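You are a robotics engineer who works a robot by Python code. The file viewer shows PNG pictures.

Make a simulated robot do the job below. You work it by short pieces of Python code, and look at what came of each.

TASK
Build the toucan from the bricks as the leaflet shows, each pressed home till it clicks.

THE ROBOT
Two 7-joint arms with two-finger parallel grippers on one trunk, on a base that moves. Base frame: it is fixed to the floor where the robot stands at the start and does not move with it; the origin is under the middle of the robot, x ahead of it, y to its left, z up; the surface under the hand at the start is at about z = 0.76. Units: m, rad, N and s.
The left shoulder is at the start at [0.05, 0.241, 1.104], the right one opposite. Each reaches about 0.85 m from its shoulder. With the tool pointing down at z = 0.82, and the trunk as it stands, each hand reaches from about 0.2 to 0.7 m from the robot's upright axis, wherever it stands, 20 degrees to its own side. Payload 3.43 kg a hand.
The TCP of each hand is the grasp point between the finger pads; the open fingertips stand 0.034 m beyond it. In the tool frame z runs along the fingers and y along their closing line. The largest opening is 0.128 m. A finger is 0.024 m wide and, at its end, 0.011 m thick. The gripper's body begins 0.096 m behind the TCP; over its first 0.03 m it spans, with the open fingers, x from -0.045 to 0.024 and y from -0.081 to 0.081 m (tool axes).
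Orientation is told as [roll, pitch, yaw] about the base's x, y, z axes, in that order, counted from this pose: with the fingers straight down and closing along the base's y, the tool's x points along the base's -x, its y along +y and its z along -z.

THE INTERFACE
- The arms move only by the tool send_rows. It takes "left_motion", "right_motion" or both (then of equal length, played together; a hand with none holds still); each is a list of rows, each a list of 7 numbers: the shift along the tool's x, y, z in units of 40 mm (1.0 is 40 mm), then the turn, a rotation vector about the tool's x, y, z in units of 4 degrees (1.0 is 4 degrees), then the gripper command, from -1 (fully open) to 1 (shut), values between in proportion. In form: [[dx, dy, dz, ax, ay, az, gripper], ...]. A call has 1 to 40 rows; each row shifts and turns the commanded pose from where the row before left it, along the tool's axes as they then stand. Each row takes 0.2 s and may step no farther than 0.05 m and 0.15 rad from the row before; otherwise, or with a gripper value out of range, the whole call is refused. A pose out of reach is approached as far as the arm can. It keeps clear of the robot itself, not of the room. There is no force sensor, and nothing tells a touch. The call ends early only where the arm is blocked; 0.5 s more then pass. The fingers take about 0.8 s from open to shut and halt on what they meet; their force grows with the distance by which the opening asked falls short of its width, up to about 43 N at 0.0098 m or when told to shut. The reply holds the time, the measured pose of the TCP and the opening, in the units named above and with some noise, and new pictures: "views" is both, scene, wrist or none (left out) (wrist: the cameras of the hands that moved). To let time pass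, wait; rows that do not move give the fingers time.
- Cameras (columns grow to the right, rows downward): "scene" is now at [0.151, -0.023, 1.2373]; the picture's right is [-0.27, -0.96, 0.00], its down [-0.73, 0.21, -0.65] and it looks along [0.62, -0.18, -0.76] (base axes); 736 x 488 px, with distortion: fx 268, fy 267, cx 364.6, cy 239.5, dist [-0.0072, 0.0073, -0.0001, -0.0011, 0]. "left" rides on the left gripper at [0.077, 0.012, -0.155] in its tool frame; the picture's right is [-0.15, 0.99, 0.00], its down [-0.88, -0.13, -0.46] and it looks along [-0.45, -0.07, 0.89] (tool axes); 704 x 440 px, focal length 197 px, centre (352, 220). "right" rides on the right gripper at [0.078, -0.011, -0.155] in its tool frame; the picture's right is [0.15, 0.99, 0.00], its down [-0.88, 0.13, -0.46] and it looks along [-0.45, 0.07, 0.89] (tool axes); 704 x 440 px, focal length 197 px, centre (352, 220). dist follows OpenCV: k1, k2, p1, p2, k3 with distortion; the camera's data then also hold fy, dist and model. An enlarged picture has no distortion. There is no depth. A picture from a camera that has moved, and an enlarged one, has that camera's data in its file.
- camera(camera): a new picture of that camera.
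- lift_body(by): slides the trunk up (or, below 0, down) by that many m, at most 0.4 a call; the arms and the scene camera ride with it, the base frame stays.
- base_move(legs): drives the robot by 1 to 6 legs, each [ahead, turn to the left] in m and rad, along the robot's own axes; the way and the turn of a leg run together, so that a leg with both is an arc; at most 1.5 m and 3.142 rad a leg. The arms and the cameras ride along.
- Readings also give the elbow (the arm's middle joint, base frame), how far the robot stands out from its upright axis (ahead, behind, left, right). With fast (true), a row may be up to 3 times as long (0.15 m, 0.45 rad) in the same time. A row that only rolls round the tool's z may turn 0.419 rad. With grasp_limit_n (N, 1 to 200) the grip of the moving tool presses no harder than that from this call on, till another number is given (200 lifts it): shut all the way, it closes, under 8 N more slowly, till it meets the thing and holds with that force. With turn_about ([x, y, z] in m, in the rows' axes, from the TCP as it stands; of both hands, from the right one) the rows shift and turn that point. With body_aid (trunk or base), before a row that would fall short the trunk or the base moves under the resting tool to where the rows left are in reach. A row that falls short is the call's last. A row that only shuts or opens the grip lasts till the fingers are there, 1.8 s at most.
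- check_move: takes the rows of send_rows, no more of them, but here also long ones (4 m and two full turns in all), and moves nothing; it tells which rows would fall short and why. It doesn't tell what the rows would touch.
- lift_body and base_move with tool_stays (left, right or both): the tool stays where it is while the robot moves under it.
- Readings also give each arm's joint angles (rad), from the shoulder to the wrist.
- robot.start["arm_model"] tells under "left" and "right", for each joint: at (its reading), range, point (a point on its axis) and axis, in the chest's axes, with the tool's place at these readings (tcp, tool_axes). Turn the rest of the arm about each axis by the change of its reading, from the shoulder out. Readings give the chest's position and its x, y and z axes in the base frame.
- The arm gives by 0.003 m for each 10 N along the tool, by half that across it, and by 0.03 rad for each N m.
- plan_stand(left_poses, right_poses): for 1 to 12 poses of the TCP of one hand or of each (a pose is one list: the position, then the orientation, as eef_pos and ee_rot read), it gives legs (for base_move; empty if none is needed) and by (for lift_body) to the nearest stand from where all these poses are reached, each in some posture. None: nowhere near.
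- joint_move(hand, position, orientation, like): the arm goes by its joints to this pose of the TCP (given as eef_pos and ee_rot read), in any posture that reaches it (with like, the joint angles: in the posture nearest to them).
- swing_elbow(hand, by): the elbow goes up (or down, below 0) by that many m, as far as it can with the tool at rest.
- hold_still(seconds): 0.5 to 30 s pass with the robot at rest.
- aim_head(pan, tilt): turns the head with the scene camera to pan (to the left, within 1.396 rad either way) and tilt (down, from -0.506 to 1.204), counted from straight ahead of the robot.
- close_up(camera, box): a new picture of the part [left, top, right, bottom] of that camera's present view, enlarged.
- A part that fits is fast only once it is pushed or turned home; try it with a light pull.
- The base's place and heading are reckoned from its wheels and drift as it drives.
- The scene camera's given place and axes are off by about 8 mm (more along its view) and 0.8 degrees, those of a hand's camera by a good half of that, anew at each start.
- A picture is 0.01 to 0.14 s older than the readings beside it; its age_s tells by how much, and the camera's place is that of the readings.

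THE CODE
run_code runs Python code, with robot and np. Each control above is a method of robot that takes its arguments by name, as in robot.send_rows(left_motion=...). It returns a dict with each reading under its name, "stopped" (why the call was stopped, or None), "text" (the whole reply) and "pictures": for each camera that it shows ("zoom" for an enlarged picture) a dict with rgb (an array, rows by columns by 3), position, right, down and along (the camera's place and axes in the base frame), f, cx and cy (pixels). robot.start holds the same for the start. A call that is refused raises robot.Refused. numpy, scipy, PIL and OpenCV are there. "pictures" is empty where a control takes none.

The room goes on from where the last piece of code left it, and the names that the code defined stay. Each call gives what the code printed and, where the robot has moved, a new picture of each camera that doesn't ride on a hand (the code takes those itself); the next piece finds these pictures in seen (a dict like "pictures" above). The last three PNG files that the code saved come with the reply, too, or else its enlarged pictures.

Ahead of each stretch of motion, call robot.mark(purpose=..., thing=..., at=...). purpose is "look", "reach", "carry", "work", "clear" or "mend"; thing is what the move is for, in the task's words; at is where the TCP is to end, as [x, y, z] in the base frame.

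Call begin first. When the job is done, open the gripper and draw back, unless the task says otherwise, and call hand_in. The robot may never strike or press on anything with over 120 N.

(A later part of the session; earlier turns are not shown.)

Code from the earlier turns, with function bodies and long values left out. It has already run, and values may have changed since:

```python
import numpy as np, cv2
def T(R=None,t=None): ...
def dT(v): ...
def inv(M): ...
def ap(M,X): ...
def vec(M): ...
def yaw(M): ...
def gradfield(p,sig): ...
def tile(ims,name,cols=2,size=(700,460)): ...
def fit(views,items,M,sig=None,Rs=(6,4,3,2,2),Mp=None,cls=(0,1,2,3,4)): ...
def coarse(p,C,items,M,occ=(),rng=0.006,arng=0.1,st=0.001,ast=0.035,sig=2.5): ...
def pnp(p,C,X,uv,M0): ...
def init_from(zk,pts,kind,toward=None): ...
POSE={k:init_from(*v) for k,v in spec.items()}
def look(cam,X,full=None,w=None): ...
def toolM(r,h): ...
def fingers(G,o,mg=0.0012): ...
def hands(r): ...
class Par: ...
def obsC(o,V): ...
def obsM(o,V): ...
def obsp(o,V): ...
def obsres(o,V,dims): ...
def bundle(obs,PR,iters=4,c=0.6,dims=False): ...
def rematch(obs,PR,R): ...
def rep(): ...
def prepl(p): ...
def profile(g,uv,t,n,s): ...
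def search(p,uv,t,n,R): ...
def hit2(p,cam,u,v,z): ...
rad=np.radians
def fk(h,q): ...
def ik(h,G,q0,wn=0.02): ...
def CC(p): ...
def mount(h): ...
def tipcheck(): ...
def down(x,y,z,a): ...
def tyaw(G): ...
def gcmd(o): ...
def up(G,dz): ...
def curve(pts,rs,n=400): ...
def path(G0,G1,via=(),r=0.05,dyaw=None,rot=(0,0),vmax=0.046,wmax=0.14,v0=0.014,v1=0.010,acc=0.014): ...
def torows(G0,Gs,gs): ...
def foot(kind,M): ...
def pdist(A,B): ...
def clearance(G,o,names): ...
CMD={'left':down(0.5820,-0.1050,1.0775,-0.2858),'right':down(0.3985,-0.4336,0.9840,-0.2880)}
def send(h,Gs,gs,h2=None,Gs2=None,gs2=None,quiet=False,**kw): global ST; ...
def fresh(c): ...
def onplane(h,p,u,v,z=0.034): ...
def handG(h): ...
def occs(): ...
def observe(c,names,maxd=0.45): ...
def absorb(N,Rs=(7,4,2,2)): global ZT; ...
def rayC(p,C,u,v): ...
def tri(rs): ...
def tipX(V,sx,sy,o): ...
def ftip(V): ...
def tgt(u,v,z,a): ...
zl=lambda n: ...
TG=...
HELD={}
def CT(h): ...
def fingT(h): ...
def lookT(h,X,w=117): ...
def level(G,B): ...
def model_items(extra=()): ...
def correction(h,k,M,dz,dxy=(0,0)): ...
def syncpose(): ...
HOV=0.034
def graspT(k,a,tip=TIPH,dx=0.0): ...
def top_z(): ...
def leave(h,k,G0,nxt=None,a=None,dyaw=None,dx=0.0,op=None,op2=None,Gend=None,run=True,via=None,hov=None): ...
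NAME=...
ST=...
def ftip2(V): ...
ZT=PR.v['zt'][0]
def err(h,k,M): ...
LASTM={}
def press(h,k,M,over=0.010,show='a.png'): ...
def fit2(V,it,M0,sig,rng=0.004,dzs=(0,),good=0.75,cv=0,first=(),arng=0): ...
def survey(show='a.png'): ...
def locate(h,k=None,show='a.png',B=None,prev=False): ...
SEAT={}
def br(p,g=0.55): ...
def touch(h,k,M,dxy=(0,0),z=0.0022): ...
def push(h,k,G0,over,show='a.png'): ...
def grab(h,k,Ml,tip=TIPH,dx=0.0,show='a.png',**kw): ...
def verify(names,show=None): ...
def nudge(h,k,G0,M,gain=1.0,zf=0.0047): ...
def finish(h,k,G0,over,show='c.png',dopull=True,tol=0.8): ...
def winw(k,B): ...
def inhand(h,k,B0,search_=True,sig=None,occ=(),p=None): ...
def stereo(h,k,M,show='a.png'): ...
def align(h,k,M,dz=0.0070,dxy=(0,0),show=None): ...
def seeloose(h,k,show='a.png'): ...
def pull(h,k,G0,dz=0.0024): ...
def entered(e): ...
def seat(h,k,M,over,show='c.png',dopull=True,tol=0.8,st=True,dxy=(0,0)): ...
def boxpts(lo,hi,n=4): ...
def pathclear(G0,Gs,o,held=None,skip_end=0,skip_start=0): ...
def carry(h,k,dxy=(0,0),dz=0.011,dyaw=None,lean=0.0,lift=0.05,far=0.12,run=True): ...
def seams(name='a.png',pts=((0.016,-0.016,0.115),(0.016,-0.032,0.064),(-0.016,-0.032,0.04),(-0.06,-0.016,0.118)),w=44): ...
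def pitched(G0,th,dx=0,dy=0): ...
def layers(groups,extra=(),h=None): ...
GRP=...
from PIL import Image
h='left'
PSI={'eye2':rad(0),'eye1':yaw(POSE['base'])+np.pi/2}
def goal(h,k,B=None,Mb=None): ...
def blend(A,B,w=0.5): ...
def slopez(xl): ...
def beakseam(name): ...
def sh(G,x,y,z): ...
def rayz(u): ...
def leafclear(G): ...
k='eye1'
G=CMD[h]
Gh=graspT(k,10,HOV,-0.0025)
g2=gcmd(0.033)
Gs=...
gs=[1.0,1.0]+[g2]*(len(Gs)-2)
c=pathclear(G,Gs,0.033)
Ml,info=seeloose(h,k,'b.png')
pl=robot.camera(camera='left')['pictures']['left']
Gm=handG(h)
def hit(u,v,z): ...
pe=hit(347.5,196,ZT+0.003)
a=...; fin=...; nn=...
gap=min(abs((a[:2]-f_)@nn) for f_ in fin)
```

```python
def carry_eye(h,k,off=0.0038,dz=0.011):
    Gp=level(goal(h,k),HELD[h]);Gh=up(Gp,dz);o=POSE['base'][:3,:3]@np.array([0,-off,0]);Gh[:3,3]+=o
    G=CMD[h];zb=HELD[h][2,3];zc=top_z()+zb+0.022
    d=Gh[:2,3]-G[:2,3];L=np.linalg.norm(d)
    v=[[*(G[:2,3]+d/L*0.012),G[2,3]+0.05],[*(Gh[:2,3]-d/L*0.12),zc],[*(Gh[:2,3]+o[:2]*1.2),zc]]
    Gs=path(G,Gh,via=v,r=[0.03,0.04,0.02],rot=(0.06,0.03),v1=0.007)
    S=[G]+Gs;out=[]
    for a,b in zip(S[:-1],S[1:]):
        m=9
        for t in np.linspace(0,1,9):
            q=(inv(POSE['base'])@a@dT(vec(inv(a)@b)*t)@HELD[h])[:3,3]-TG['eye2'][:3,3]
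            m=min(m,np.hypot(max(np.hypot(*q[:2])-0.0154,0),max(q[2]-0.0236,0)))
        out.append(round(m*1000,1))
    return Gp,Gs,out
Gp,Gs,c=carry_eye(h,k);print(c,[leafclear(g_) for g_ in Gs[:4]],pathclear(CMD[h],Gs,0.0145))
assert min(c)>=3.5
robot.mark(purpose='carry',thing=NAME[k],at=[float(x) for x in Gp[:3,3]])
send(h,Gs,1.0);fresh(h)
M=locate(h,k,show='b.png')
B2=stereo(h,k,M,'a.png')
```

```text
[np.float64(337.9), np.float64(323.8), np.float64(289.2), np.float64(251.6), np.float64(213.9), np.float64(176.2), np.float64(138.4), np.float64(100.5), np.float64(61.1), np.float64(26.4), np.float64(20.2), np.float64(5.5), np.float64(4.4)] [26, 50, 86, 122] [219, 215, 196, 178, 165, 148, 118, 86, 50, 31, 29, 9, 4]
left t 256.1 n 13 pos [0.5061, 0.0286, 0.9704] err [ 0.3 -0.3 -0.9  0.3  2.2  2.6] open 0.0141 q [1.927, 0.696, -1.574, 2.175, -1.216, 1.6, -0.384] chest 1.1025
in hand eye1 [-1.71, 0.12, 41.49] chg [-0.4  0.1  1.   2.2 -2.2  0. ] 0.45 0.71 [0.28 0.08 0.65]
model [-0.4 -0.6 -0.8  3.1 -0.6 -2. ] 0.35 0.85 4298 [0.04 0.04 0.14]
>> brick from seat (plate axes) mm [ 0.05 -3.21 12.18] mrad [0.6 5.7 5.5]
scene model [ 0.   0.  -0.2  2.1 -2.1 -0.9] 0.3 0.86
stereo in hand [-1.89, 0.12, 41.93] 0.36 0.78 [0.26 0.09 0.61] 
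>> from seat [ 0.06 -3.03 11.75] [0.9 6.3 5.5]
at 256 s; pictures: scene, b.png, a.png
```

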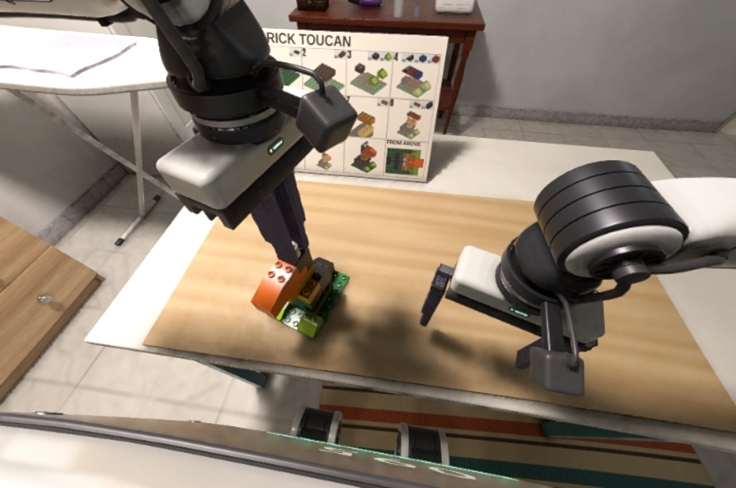

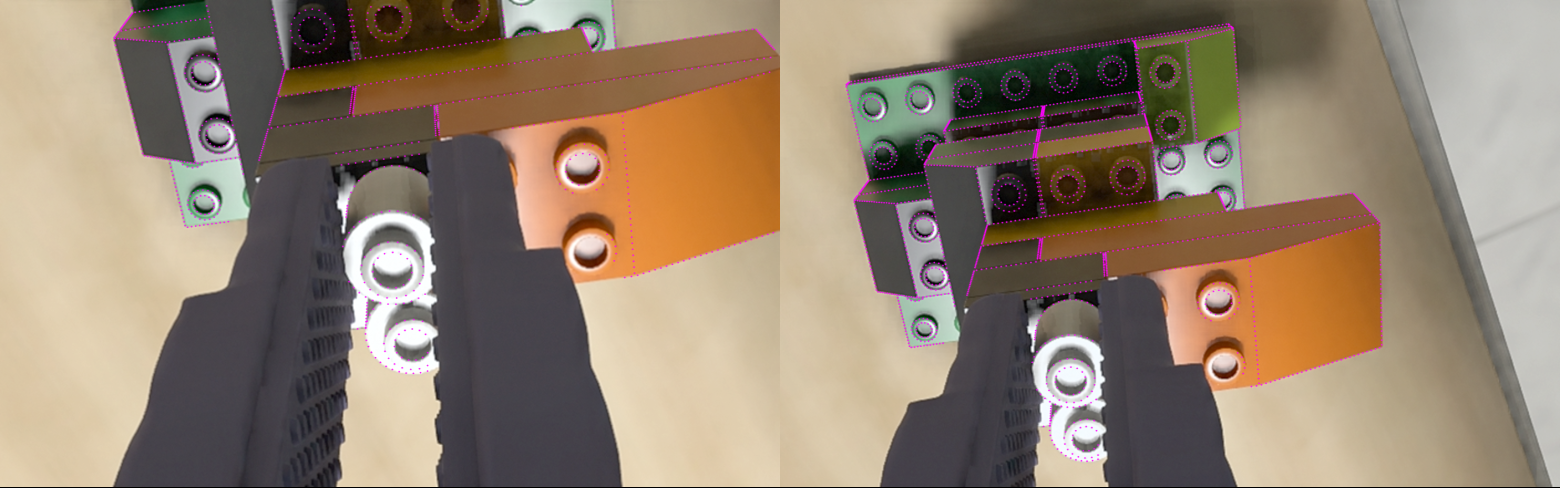

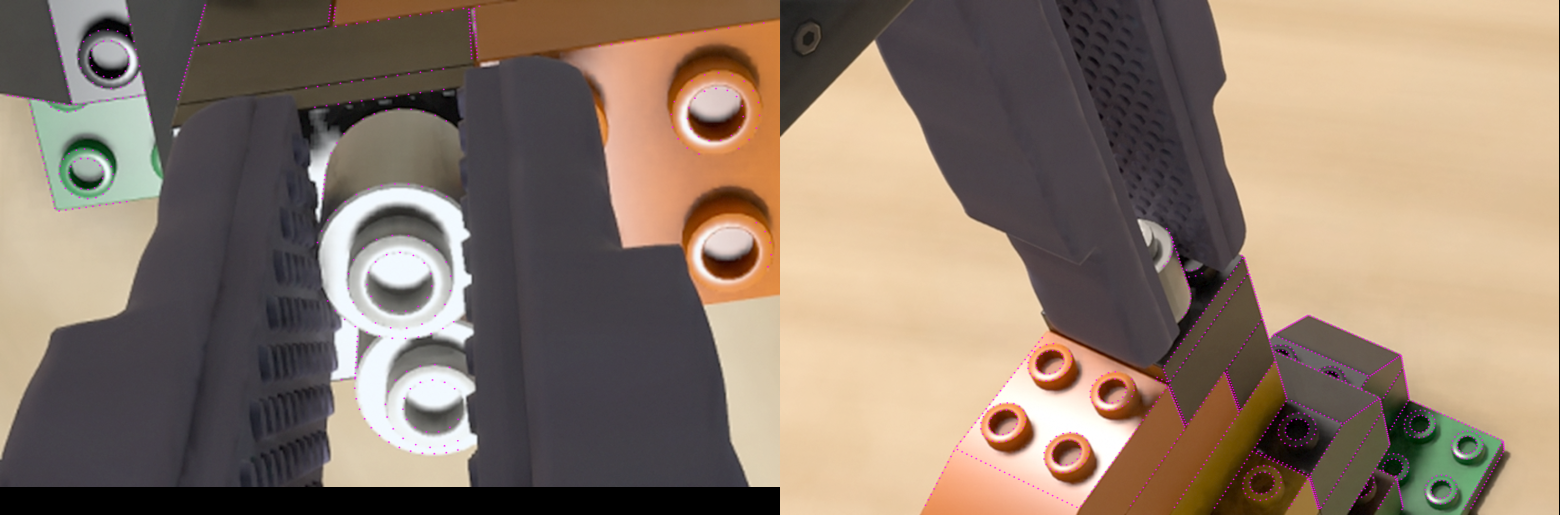

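```python
def fixz(B,z):
    B=B.copy();c=CT(h);o=np.array([0.077,0.012,-0.155]);d=B[:3,3]+[0,0,-0.012]-o;B[:3,3]+=d*(z-B[2,3])/d[2];return B
ZE=0.0426
HELD[h]=fixz(HELD[h],ZE);print(err(h,k,M)[0])
M=align(h,k,M,dz=0.0066,dxy=(0,-0.0005));SEAT['M']=M
B2=stereo(h,k,M,'a.png')
HELD[h]=fixz(HELD[h],ZE);print(err(h,k,M)[0])
```

```text
[ 0.11816757 -2.73960817 11.07483461]
left t 256.7 n 1 pos [0.5075, 0.0313, 0.9667] err [ 0.6  0.5 -0.1  0.3  2.2  0.6] open 0.0141 q [1.918, 0.709, -1.581, 2.182, -1.229, 1.597, -0.391] chest 1.1025
in hand eye1 [-1.82, 0.09, 41.79] chg [-0.4 -0.   0.8 -1.5  1.   0. ] 0.47 0.74 [0.27 0.08 0.65]
model [-0.8 -0.1 -0.2  2.2 -1.6 -0.9] 0.35 0.86 4340 [0.04 0.04 0.14]
>> brick from seat (plate axes) mm [-0.5  -0.03  7.64] mrad [-1.   4.6  4.4]
scene model [-0.  -0.  -0.   2.1 -2.1 -0.4] 0.3 0.86
stereo in hand [-1.85, 0.13, 41.84] 0.49 0.79 [0.26 0.1  0.62] 
>> from seat [-0.54 -0.01  7.59] [-0.1  5.1  4.4]
[-0.45271314  0.30825115  6.83419994]
at 257 s; pictures: scene, a.png
```

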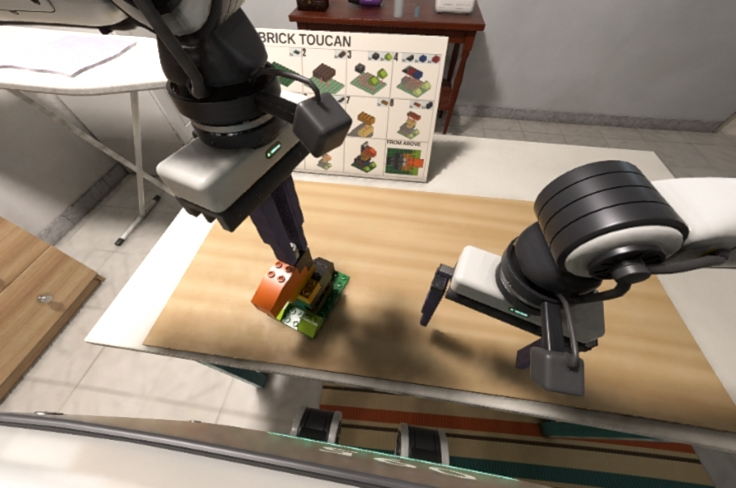

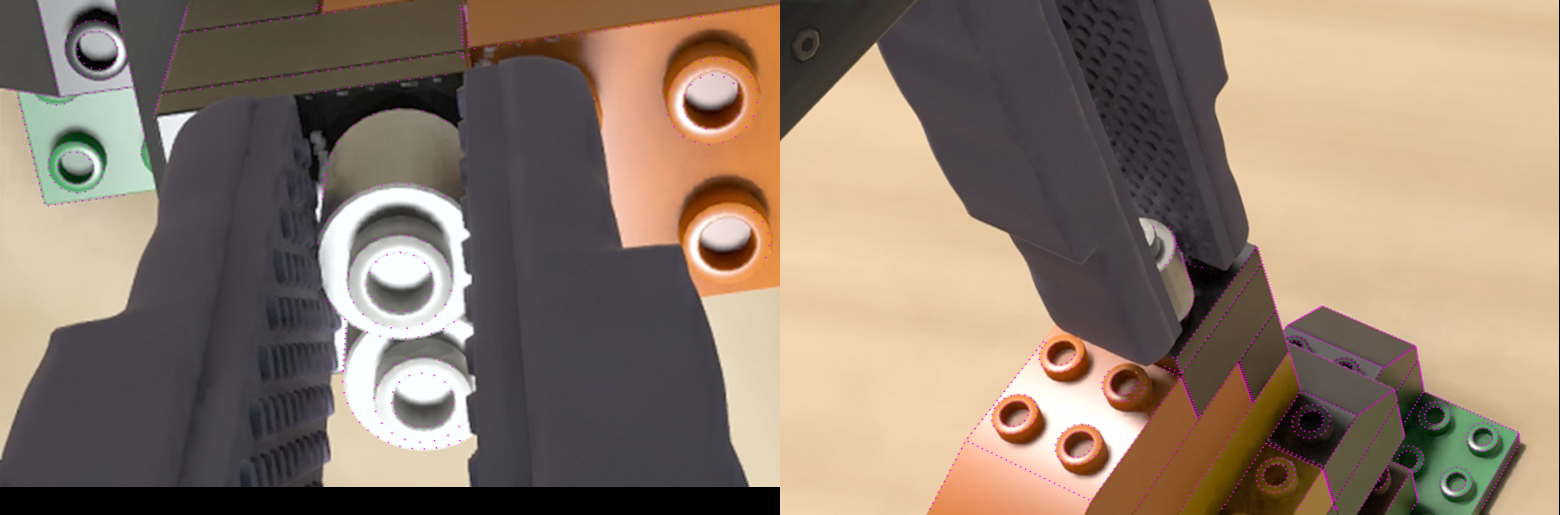

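```python
G0,M=touch(h,k,M,z=0.0020);SEAT['G0']=G0;SEAT['M']=M
B3=stereo(h,k,M,'a.png')
HELD[h]=fixz(HELD[h],ZE);print(err(h,k,M)[0])
```

```text
left t 257.6 n 3 pos [0.5086, 0.0319, 0.9625] err [1.5 1.6 0.3 3.3 1.4 2.6] open 0.0141 q [1.913, 0.705, -1.585, 2.18, -1.237, 1.593, -0.391] chest 1.1026
in hand eye1 [-1.66, 0.08, 41.39] chg [-0.5 -0.   1.2  0.1 -0.8  0. ] 0.45 0.71 [0.27 0.08 0.66]
model [ 0.9 -0.3 -0.5  3.4 -4.  -1.7] 0.35 0.81 4271 [0.04 0.04 0.14]
>> brick from seat (plate axes) mm [ 0.75 -0.58  5.99] mrad [0.1 4.3 5.6]
scene model [ 0.  -0.  -0.3  2.6 -2.3 -1.1] 0.3 0.86
stereo in hand [-1.89, 0.07, 41.96] 0.41 0.73 [0.26 0.09 0.62] 
>> from seat [ 0.76 -0.35  5.42] [0.5 4.6 5.6]
[ 0.81879933 -0.06252951  4.7789127 ]
at 258 s; pictures: scene, a.png
```

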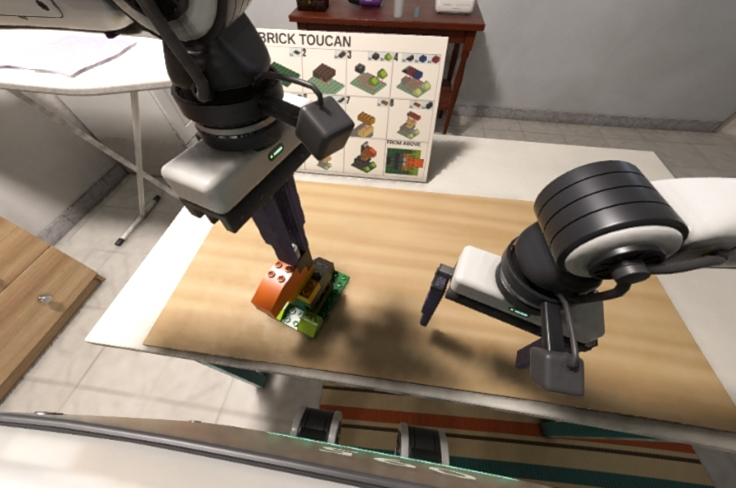

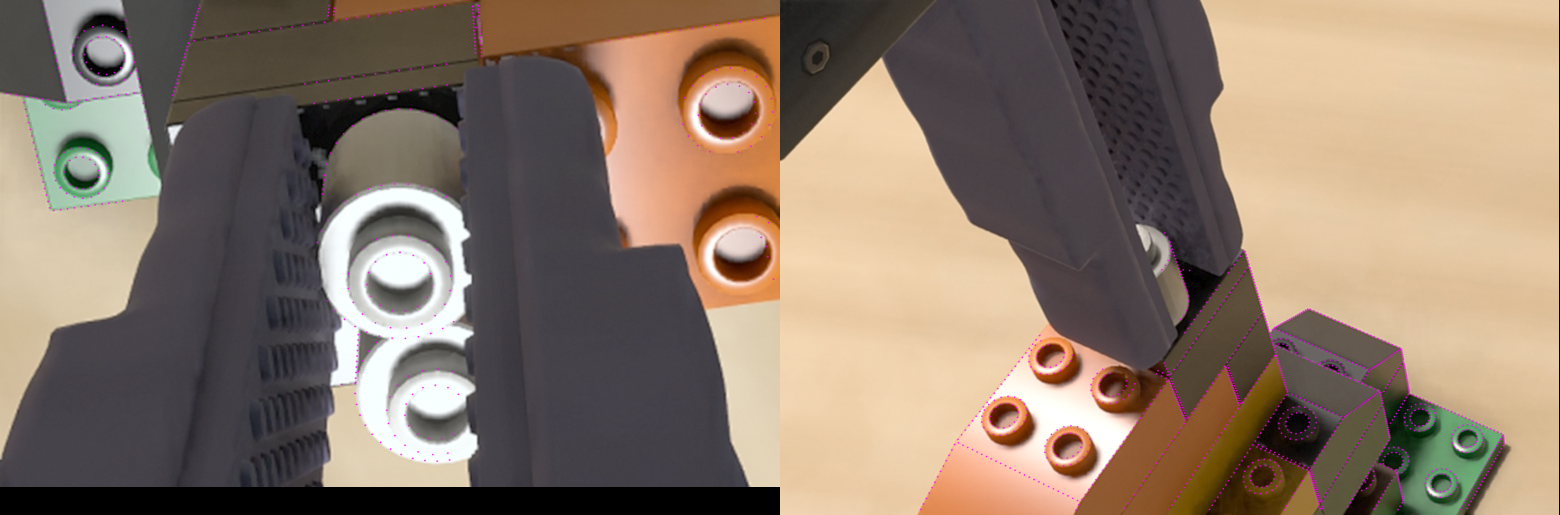

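```python
Rb=POSE['base'][:3,:3]
G0=sh(G0,-0.0006,0,0);SEAT['G0']=G0
robot.mark(purpose='work',thing=NAME[k],at=[float(x) for x in G0[:3,3]])
send(h,[up(G0,0.0040),up(G0,0.0030),up(G0,0.0008)],1.0,nocheck=True);fresh(h)
M=locate(h,k,show=None,prev=True);B3=stereo(h,k,M,'a.png')
HELD[h]=fixz(HELD[h],ZE);print(err(h,k,M)[0])
```

```text
left t 258.4 n 3 pos [0.5085, 0.0319, 0.9625] err [ 1.9  1.3  1.5  2.2 -0.3  2.6] open 0.0141 q [1.911, 0.705, -1.583, 2.182, -1.237, 1.593, -0.389] chest 1.1027
in hand eye1 [-1.79, 0.05, 41.74] chg [-0.4 -0.   0.9 -0.6  1.4 -0. ] 0.45 0.75 [0.28 0.08 0.66]
model [ 0.8 -0.4 -0.1  3.4 -3.9 -1.1] 0.36 0.85 4283 [0.04 0.04 0.14]
>> brick from seat (plate axes) mm [ 0.8  -0.4   5.28] mrad [-1.   3.   5.2]
scene model [ 0.   0.1 -0.3  2.6 -2.3 -1. ] 0.3 0.86
stereo in hand [-1.95, 0.03, 42.15] 0.41 0.74 [0.25 0.09 0.6 ] 
>> from seat [ 0.81 -0.25  4.87] [-0.5  3.5  5.2]
[ 0.84904233 -0.03310711  4.41840573]
at 258 s; pictures: scene, a.png
```

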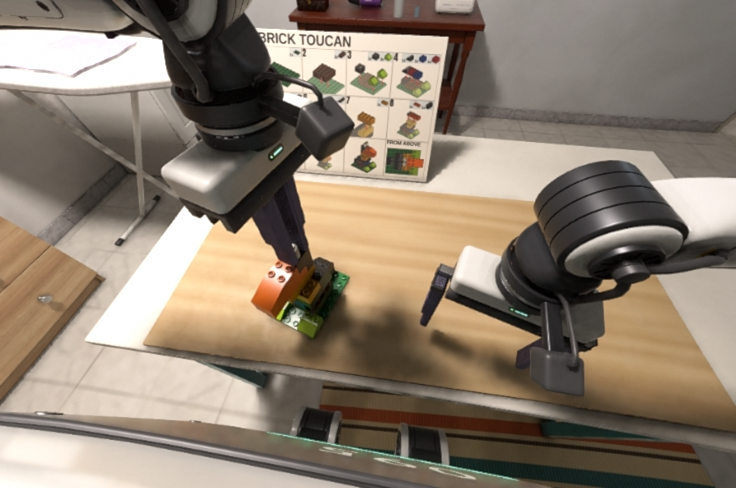

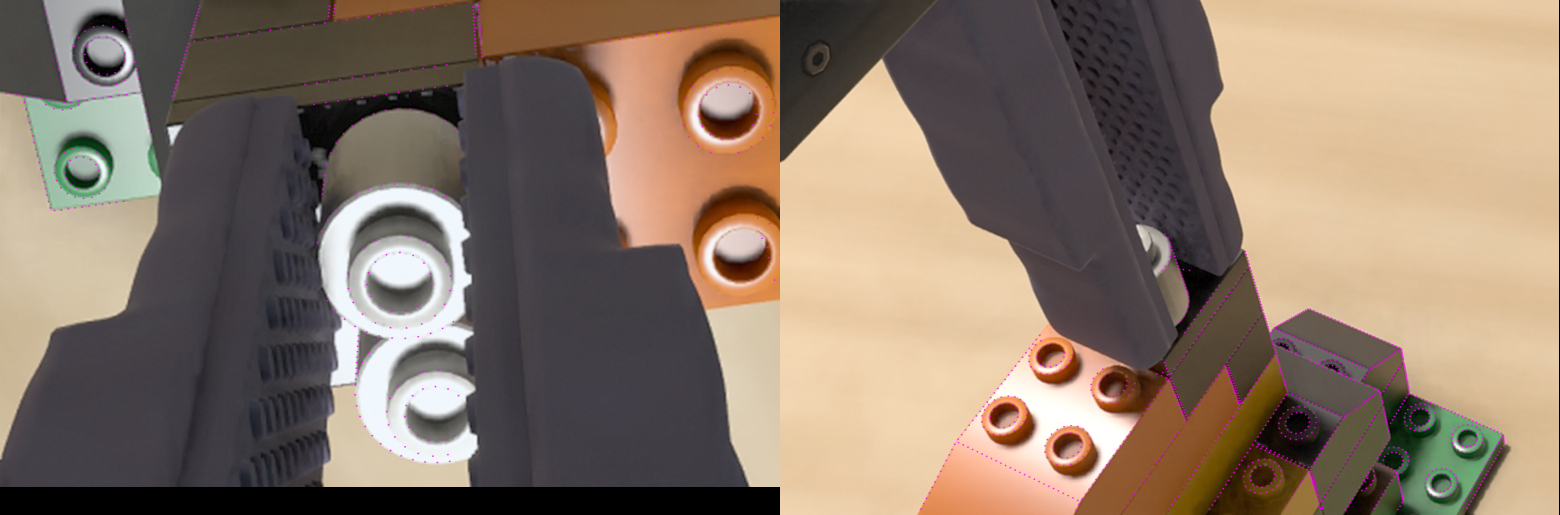

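```python
G0=sh(G0,-0.0005,0,0);SEAT['G0']=G0
robot.mark(purpose='work',thing=NAME[k],at=[float(x) for x in G0[:3,3]])
send(h,[up(G0,0.0050),up(G0,0.0036),up(G0,0.0010)],1.0,nocheck=True);fresh(h)
M=locate(h,k,show=None,prev=True);B3=stereo(h,k,M,'a.png')
HELD[h]=fixz(HELD[h],ZE);print(err(h,k,M)[0])
```

```text
left t 259.3 n 3 pos [0.5073, 0.0327, 0.9617] err [1.1 1.8 0.5 1.4 0.3 2.6] open 0.0141 q [1.909, 0.709, -1.583, 2.185, -1.241, 1.593, -0.389] chest 1.1026
in hand eye1 [-1.72, 0.09, 41.56] chg [-0.4  0.   1.   0.7 -1.8  0. ] 0.44 0.7 [0.26 0.09 0.62]
model [ 0.6  0.  -0.4  1.6 -3.7 -2.4] 0.35 0.85 4301 [0.04 0.04 0.13]
>> brick from seat (plate axes) mm [-0.15 -0.53  4.2 ] mrad [0.6 3.8 4.4]
scene model [ 0.3  0.4 -0.2  2.2 -2.3 -0.6] 0.3 0.85
stereo in hand [-1.88, 0.08, 41.92] 0.35 0.77 [0.25 0.09 0.6 ] 
>> from seat [-0.15 -0.38  3.83] [1.1 3.9 4.4]
[-0.08829528 -0.08311133  3.15150986]
at 259 s; pictures: scene, a.png
```

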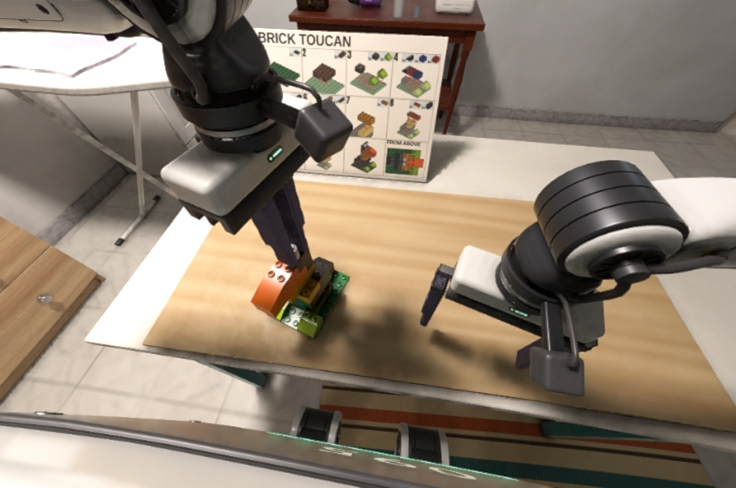

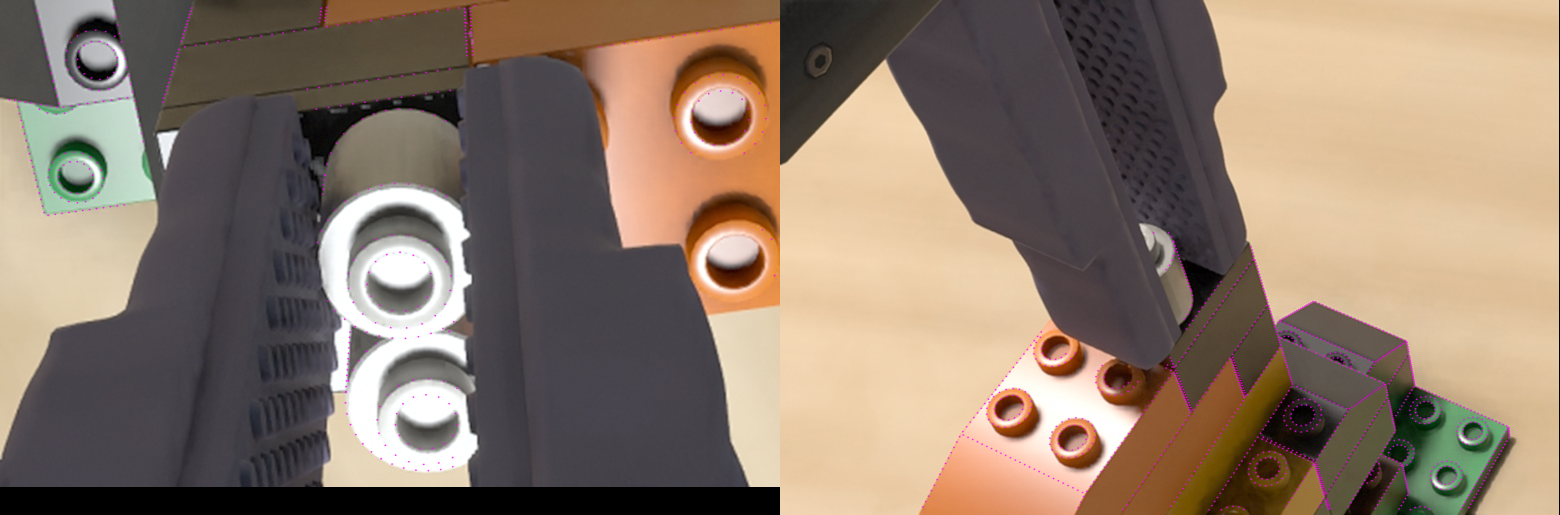

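```python
G0=sh(G0,0.0004,0.0009,-0.0017);SEAT['G0']=G0
M=push(h,k,G0,0.008,'b.png');SEAT['M']=M
B3=stereo(h,k,M,'a.png')
HELD[h]=fixz(HELD[h],ZE);print(err(h,k,M)[0])
Ms=layers(GRP)
```

```text
left t 260.1 n 3 pos [0.5085, 0.0314, 0.9594] err [ 1.5 -0.   8.9 -1.1 -1.7  1.6] open 0.0141 q [1.899, 0.712, -1.587, 2.189, -1.255, 1.588, -0.391] chest 1.1041
in hand eye1 [-1.78, 0.07, 41.73] chg [-0.4 -0.   0.9 -0.4  0.9  0. ] 0.42 0.7 [0.27 0.09 0.61]
model [ 0.9  0.9 -1.1  3.  -2.7 -2.3] 0.35 0.86 4306 [0.04 0.04 0.13]
>> brick from seat (plate axes) mm [-0.11 -0.44  1.06] mrad [-0.6 -0.5  3.4]
scene model [ 0.3  0.5 -0.2  2.1 -1.9 -0.5] 0.3 0.85
stereo in hand [-1.92, 0.08, 42.01] 0.39 0.79 [0.25 0.09 0.57] 
>> from seat [-0.12 -0.3   0.79] [0.5 0.2 3.4]
[-0.05243804 -0.07201796  0.19686743]
all [ 0.3  0.5  0.   2.7 -1.9 -0.9] 0.33 0.84
['base', 'brownA', 'brownB', 'limeA', 'limeB', 'k22A', 'ksl2'] [-0.1  -0.11  0.15 -3.47  4.88  0.84] 0.33 0.84 [0.19 1.82 1.39]
['k24A', 'k24B', 'ksl4', 'yelB'] [-0.   -0.11  0.18 -1.41  0.66 -0.92] 0.31 0.85 [0.43 2.04 2.07]
['yelA', 'k12', 'or25', 'k22B'] [-0.02  0.05 -0.06 -0.62 -1.38 -0.2 ] 0.17 0.89 [0.35 3.13 3.72]
['beak'] [-0.05 -0.06  0.06  1.11 -0.83 -1.48] 0.36 0.78 [0.31 3.75 5.15]
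at 260 s; pictures: scene, b.png, a.png
```

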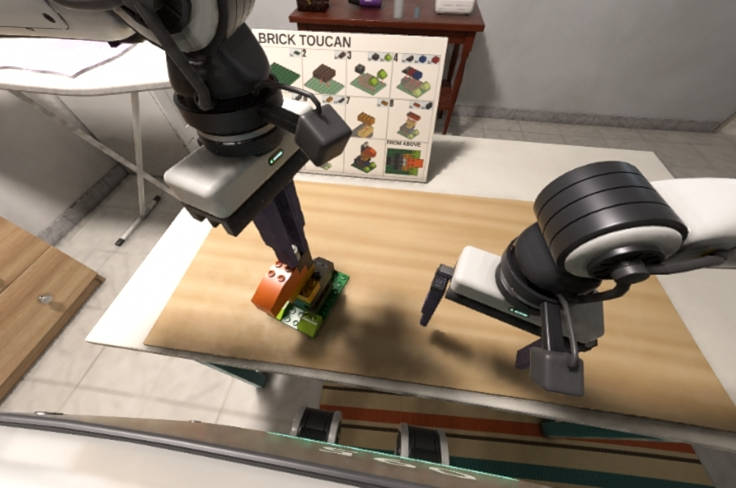

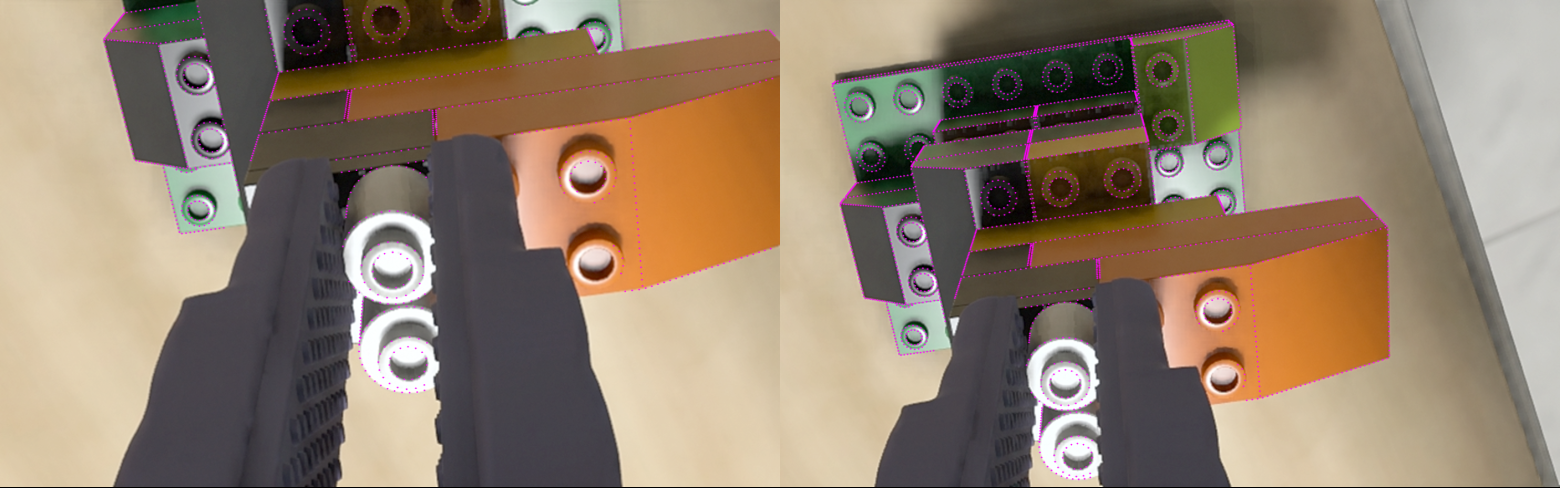

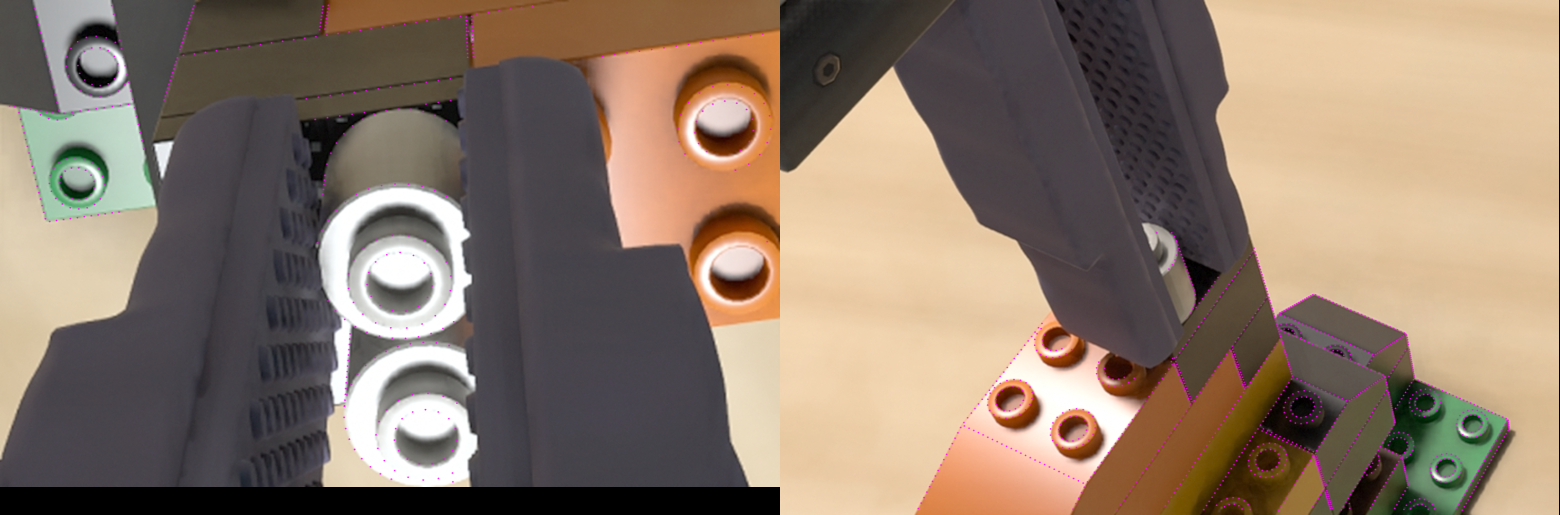

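```python
ok=pull(h,k,G0,dz=0.0021);print(ok,ST['left_eef_pos'],ST['chest position'])
B3=stereo(h,k,LASTM[h],'a.png')
HELD[h]=fixz(HELD[h],ZE);print(err(h,k,LASTM[h])[0])
```

```text
in hand eye1 [-1.9, 0.01, 41.98] chg [-0.2 -0.   0.6 -1.4  0.6  0. ] 0.4 0.73 [0.26 0.08 0.61]
model [ 0.   0.8 -0.2  2.5 -0.9 -0.2] 0.35 0.86 4302 [0.04 0.04 0.13]
>> brick from seat (plate axes) mm [-0.1  -0.3   0.91] mrad [-0.   2.4  4. ]
hand rose 0.2 gap grew 0.71
False [0.5081, 0.0332, 0.9596] [0.1516, 0.001, 1.1028]
scene model [ 1.3  1.  -0.1  1.5 -1.8 -0.1] 0.3 0.86
stereo in hand [-1.93, 0.05, 42.03] 0.41 0.81 [0.24 0.09 0.55] 
>> from seat [-0.14 -0.26  0.85] [0.8 2.5 4. ]
[-0.06477667 -0.03122749  0.28244037]
at 261 s; pictures: scene, a.png
```

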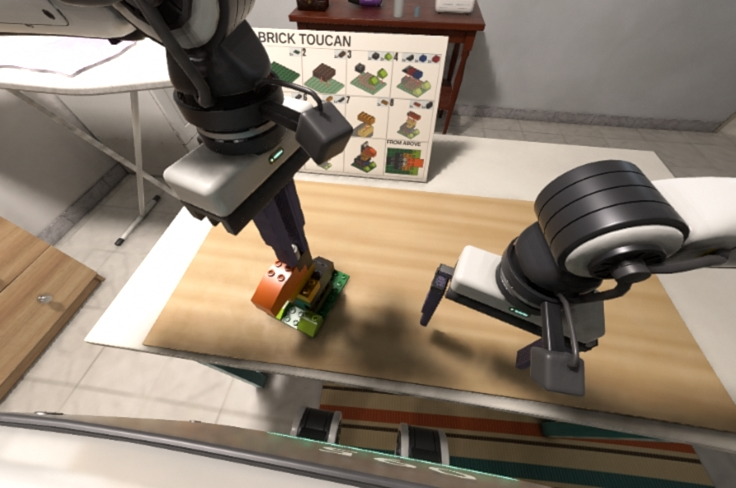

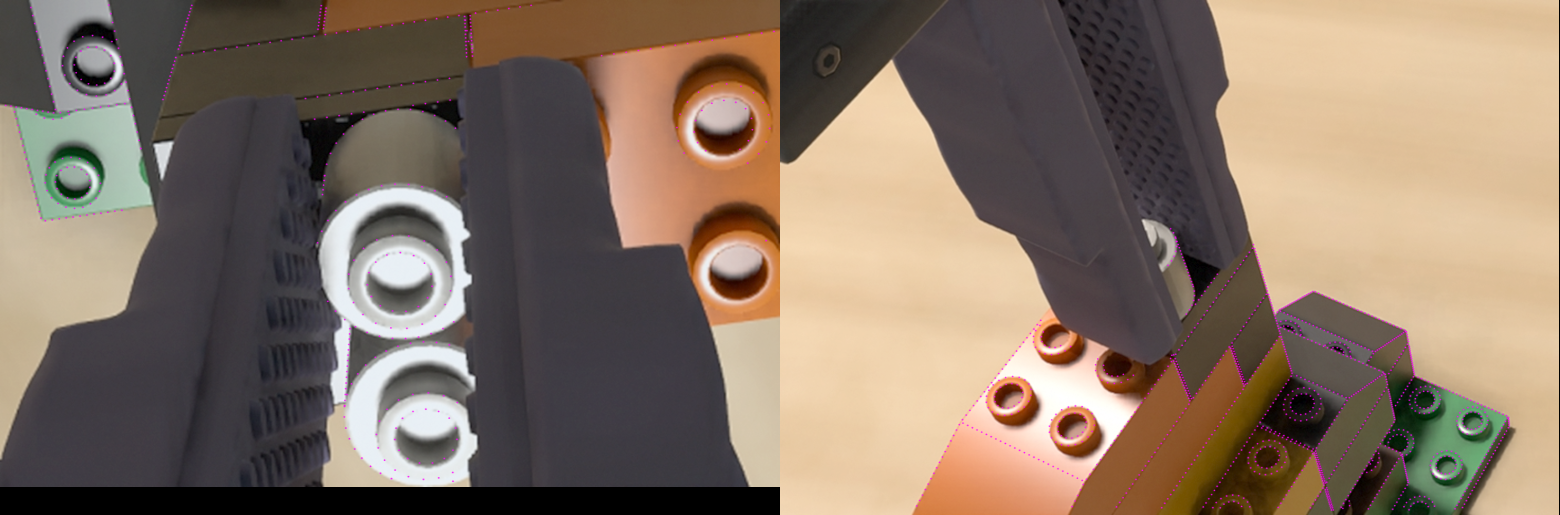

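```python
robot.mark(purpose='work',thing=NAME[k],at=[float(x) for x in up(G0,0.0033)[:3,3]])
send(h,[up(G0,0.0033)],1.0,nocheck=True);fresh(h)
M=locate(h,k,show=None,prev=True);B3=stereo(h,k,M,'a.png')
HELD[h]=fixz(HELD[h],ZE);print(err(h,k,M)[0])
```

```text
left t 261.3 n 1 pos [0.5087, 0.0314, 0.9615] err [ 1.7 -0.  -0.3  1.4  0.3  0.6] open 0.0141 q [1.902, 0.709, -1.58, 2.183, -1.244, 1.595, -0.391] chest 1.1031
in hand eye1 [-1.78, 0.04, 41.66] chg [-0.4  0.   0.9  0.4 -1.2 -0. ] 0.44 0.73 [0.26 0.09 0.6 ]
model [  0.6  -2.9   1.3 -22.2   5.1  -1. ] 0.33 0.87 4310 [0.04 0.04 0.13]
>> brick from seat (plate axes) mm [-0.14 -0.44  1.31] mrad [21.9 -4.   3.6]
scene model [  0.2  -2.4   1.4 -20.5   5.    0.3] 0.29 0.86
stereo in hand [-1.91, 0.04, 41.95] 0.4 0.73 [0.25 0.09 0.59] 
>> from seat [-0.14 -0.31  1.02] [22.9 -3.9  3.6]
[-0.07956807 -0.02450608  0.37937399]
at 261 s; pictures: scene, a.png
```

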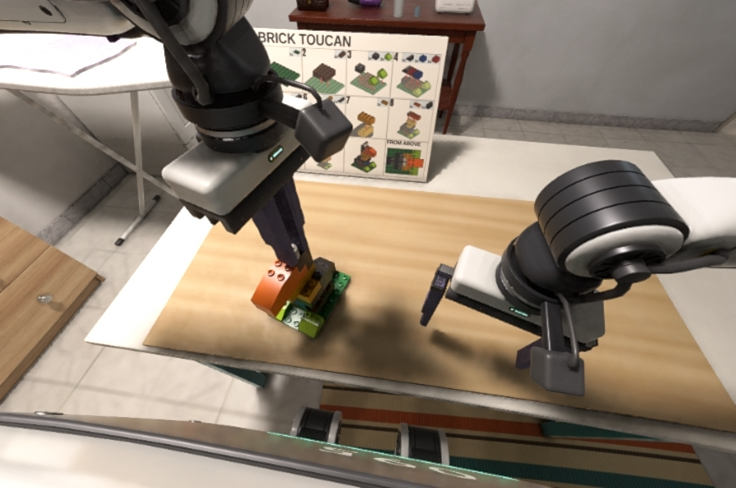

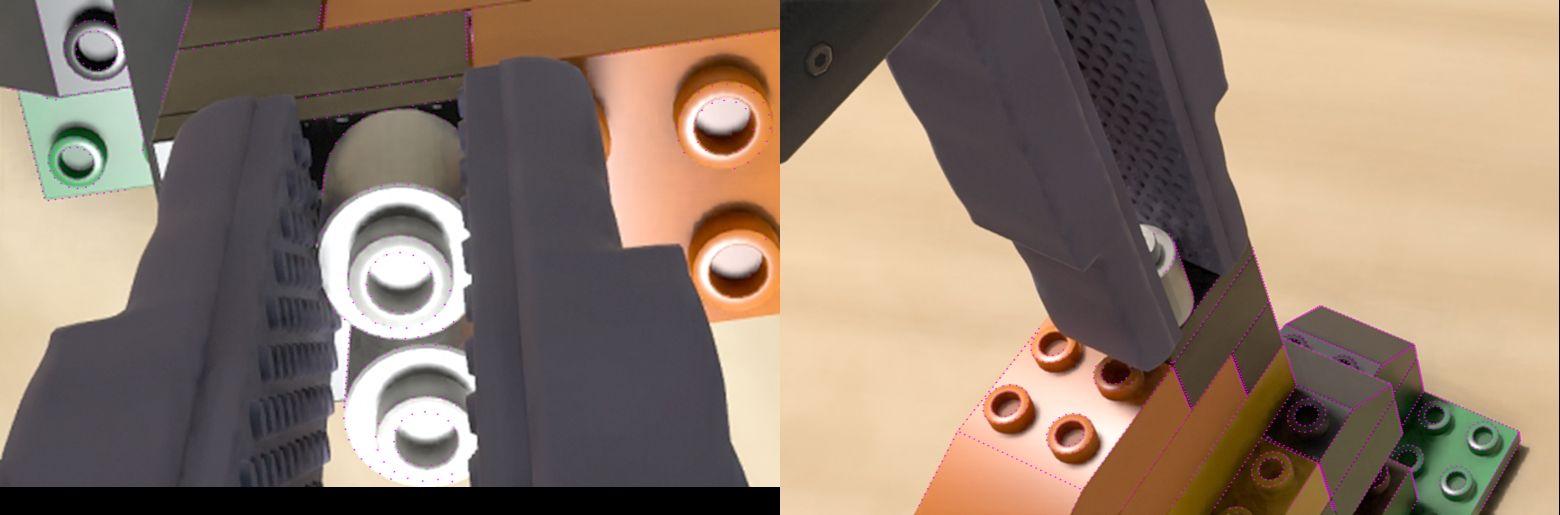

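```python
G1=sh(G0,-0.0003,-0.0030,0)
robot.mark(purpose='work',thing=NAME[k],at=[float(x) for x in G1[:3,3]])
send(h,[sh(G0,-0.0002,-0.0020,0.0026),up(G1,0.0012),up(G1,-0.0003)],1.0,nocheck=True);fresh(h)
M=locate(h,k,show=None,prev=True);B3=stereo(h,k,M,'a.png')
HELD[h]=fixz(HELD[h],ZE);print(err(h,k,M)[0])
```

```text
left t 262.2 n 3 pos [0.5065, 0.0289, 0.959] err [ 1.4 -0.2  0.8 -0.8 -3.1  3.6] open 0.0141 q [1.916, 0.702, -1.6, 2.19, -1.244, 1.576, -0.382] chest 1.1033
in hand eye1 [-1.9, 0.02, 42.0] chg [-0.3 -0.   0.6 -0.2  1.5  0. ] 0.42 0.74 [0.26 0.08 0.6 ]
model [ 0.4 -2.7  0.3  1.1 -3.6 -1.7] 0.35 0.86 4267 [0.04 0.04 0.13]
>> brick from seat (plate axes) mm [-0.16 -0.36  0.9 ] mrad [-1.3  0.5  4.8]
scene model [ 0.5 -2.2 -0.1  2.  -2.4 -0.6] 0.31 0.86
stereo in hand [-1.9, 0.05, 41.99] 0.36 0.79 [0.24 0.09 0.56] 
>> from seat [-0.19 -0.35  0.92] [0.  0.8 4.8]
[-0.12281788 -0.10328686  0.30396768]
at 262 s; pictures: scene, a.png
```

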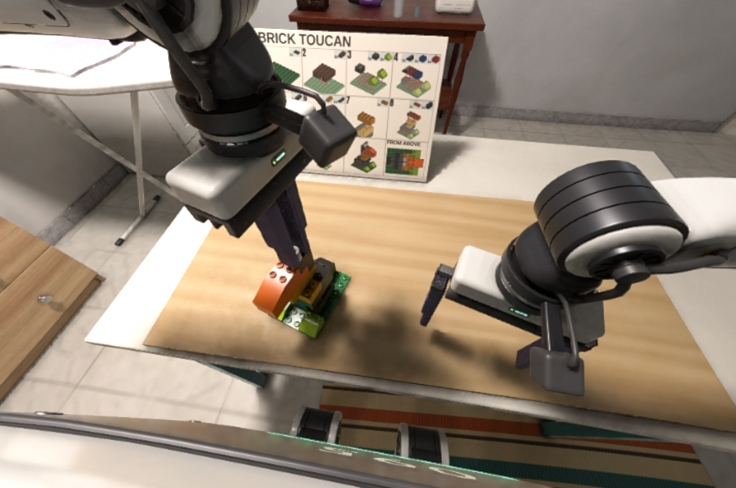

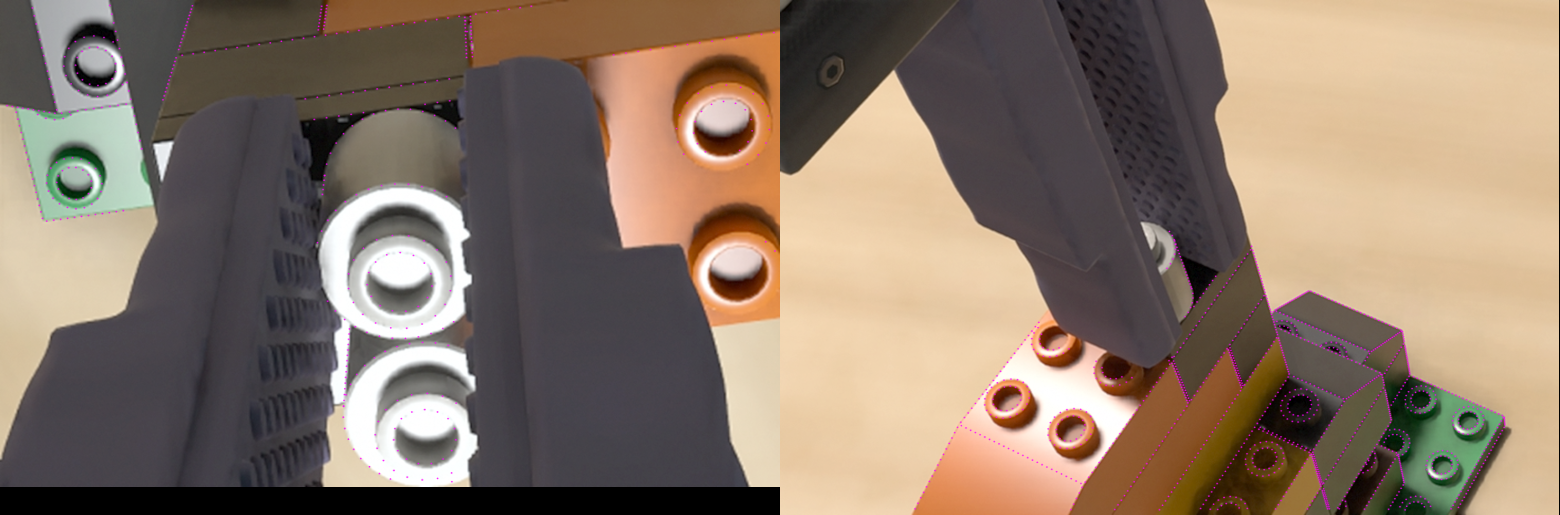

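```python
POSE['base']=POSE['base']@T(t=[0.0005,-0.0023,0])
G1=sh(G1,0.0005,0.0002,0);SEAT['G0']=G1
M=push(h,k,G1,0.0055,None);SEAT['M']=M
HELD[h]=fixz(HELD[h],ZE);print(err(h,k,M)[0])
Ms=layers(GRP,extra=('eye1',))
Cpos=np.array([0.077,0.012,-0.155]);Cr=np.array([-0.15,0.99,0]);Cd=np.array([-0.88,-0.13,-0.46]);Ca=np.array([-0.45,-0.07,0.89])
pts=np.array([[-.08,.016,.128],[-.008,0,.171],[.016,0,.147],[.064,.048,0],[-.064,.048,0]])
for P in[(0.57,0.17,0.90,0),(0.58,0.17,0.92,0),(0.58,0.16,0.93,10),(0.60,0.16,0.92,0)]:
    Gx=down(*P[:3],rad(P[3]));X=ap(inv(Gx)@POSE['base'],pts)-Cpos
    print(P,np.round(np.c_[352+197*(X@Cr)/(X@Ca),220+197*(X@Cd)/(X@Ca)]).tolist(),pathclear(Gx,[Gx],0.08))
```

```text
left t 262.7 n 2 pos [0.5064, 0.0287, 0.9588] err [ 0.7 -0.3  5.8 -0.3 -5.8  3.6] open 0.0141 q [1.915, 0.698, -1.6, 2.189, -1.248, 1.576, -0.38] chest 1.1031
in hand eye1 [-1.99, 0.01, 42.18] chg [-0.2  0.   0.4 -0.8  0.2  0. ] 0.38 0.72 [0.27 0.08 0.61]
model [-0.2 -0.3  0.2  2.2 -2.8 -1.5] 0.35 0.86 4299 [0.04 0.04 0.13]
>> brick from seat (plate axes) mm [-0.12 -0.3   0.64] mrad [-1.  -1.7  4.8]
[-0.08861336 -0.12405853  0.21952014]
all [ 0.   0.1 -0.1  3.8 -2.2 -1.4] 0.33 0.85
['base', 'brownA', 'brownB', 'limeA', 'limeB', 'k22A', 'ksl2'] [-0.1  -0.12  0.16 -4.05  5.6   1.01] 0.3 0.85 [0.19 1.85 1.38]
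['k24A', 'k24B', 'ksl4', 'yelB'] [ 0.   -0.11  0.18 -1.03  1.32 -1.71] 0.31 0.87 [0.43 2.04 2.05]
['yelA', 'k12', 'or25', 'k22B'] [-0.03  0.05 -0.03 -0.77 -1.28 -0.11] 0.17 0.91 [0.36 3.14 3.73]
['beak'] [-0.05 -0.06  0.06  1.32 -1.08 -1.88] 0.36 0.78 [0.31 3.79 5.16]
(0.57, 0.17, 0.9, 0) [[210.0, 88.0], [123.0, 193.0], [157.0, 210.0], [272.0, 208.0], [297.0, 127.0]] [59]
(0.58, 0.17, 0.92, 0) [[221.0, 76.0], [144.0, 169.0], [171.0, 189.0], [274.0, 198.0], [299.0, 119.0]] [70]
(0.58, 0.16, 0.93, 10) [[263.0, 54.0], [171.0, 131.0], [188.0, 155.0], [277.0, 183.0], [317.0, 109.0]] [71]
(0.6, 0.16, 0.92, 0) [[222.0, 38.0], [138.0, 135.0], [169.0, 163.0], [276.0, 185.0], [302.0, 101.0]] [73]
at 263 s; pictures: scene, 1699_zoom.png, 1700_zoom.png, 1701_zoom.png
```

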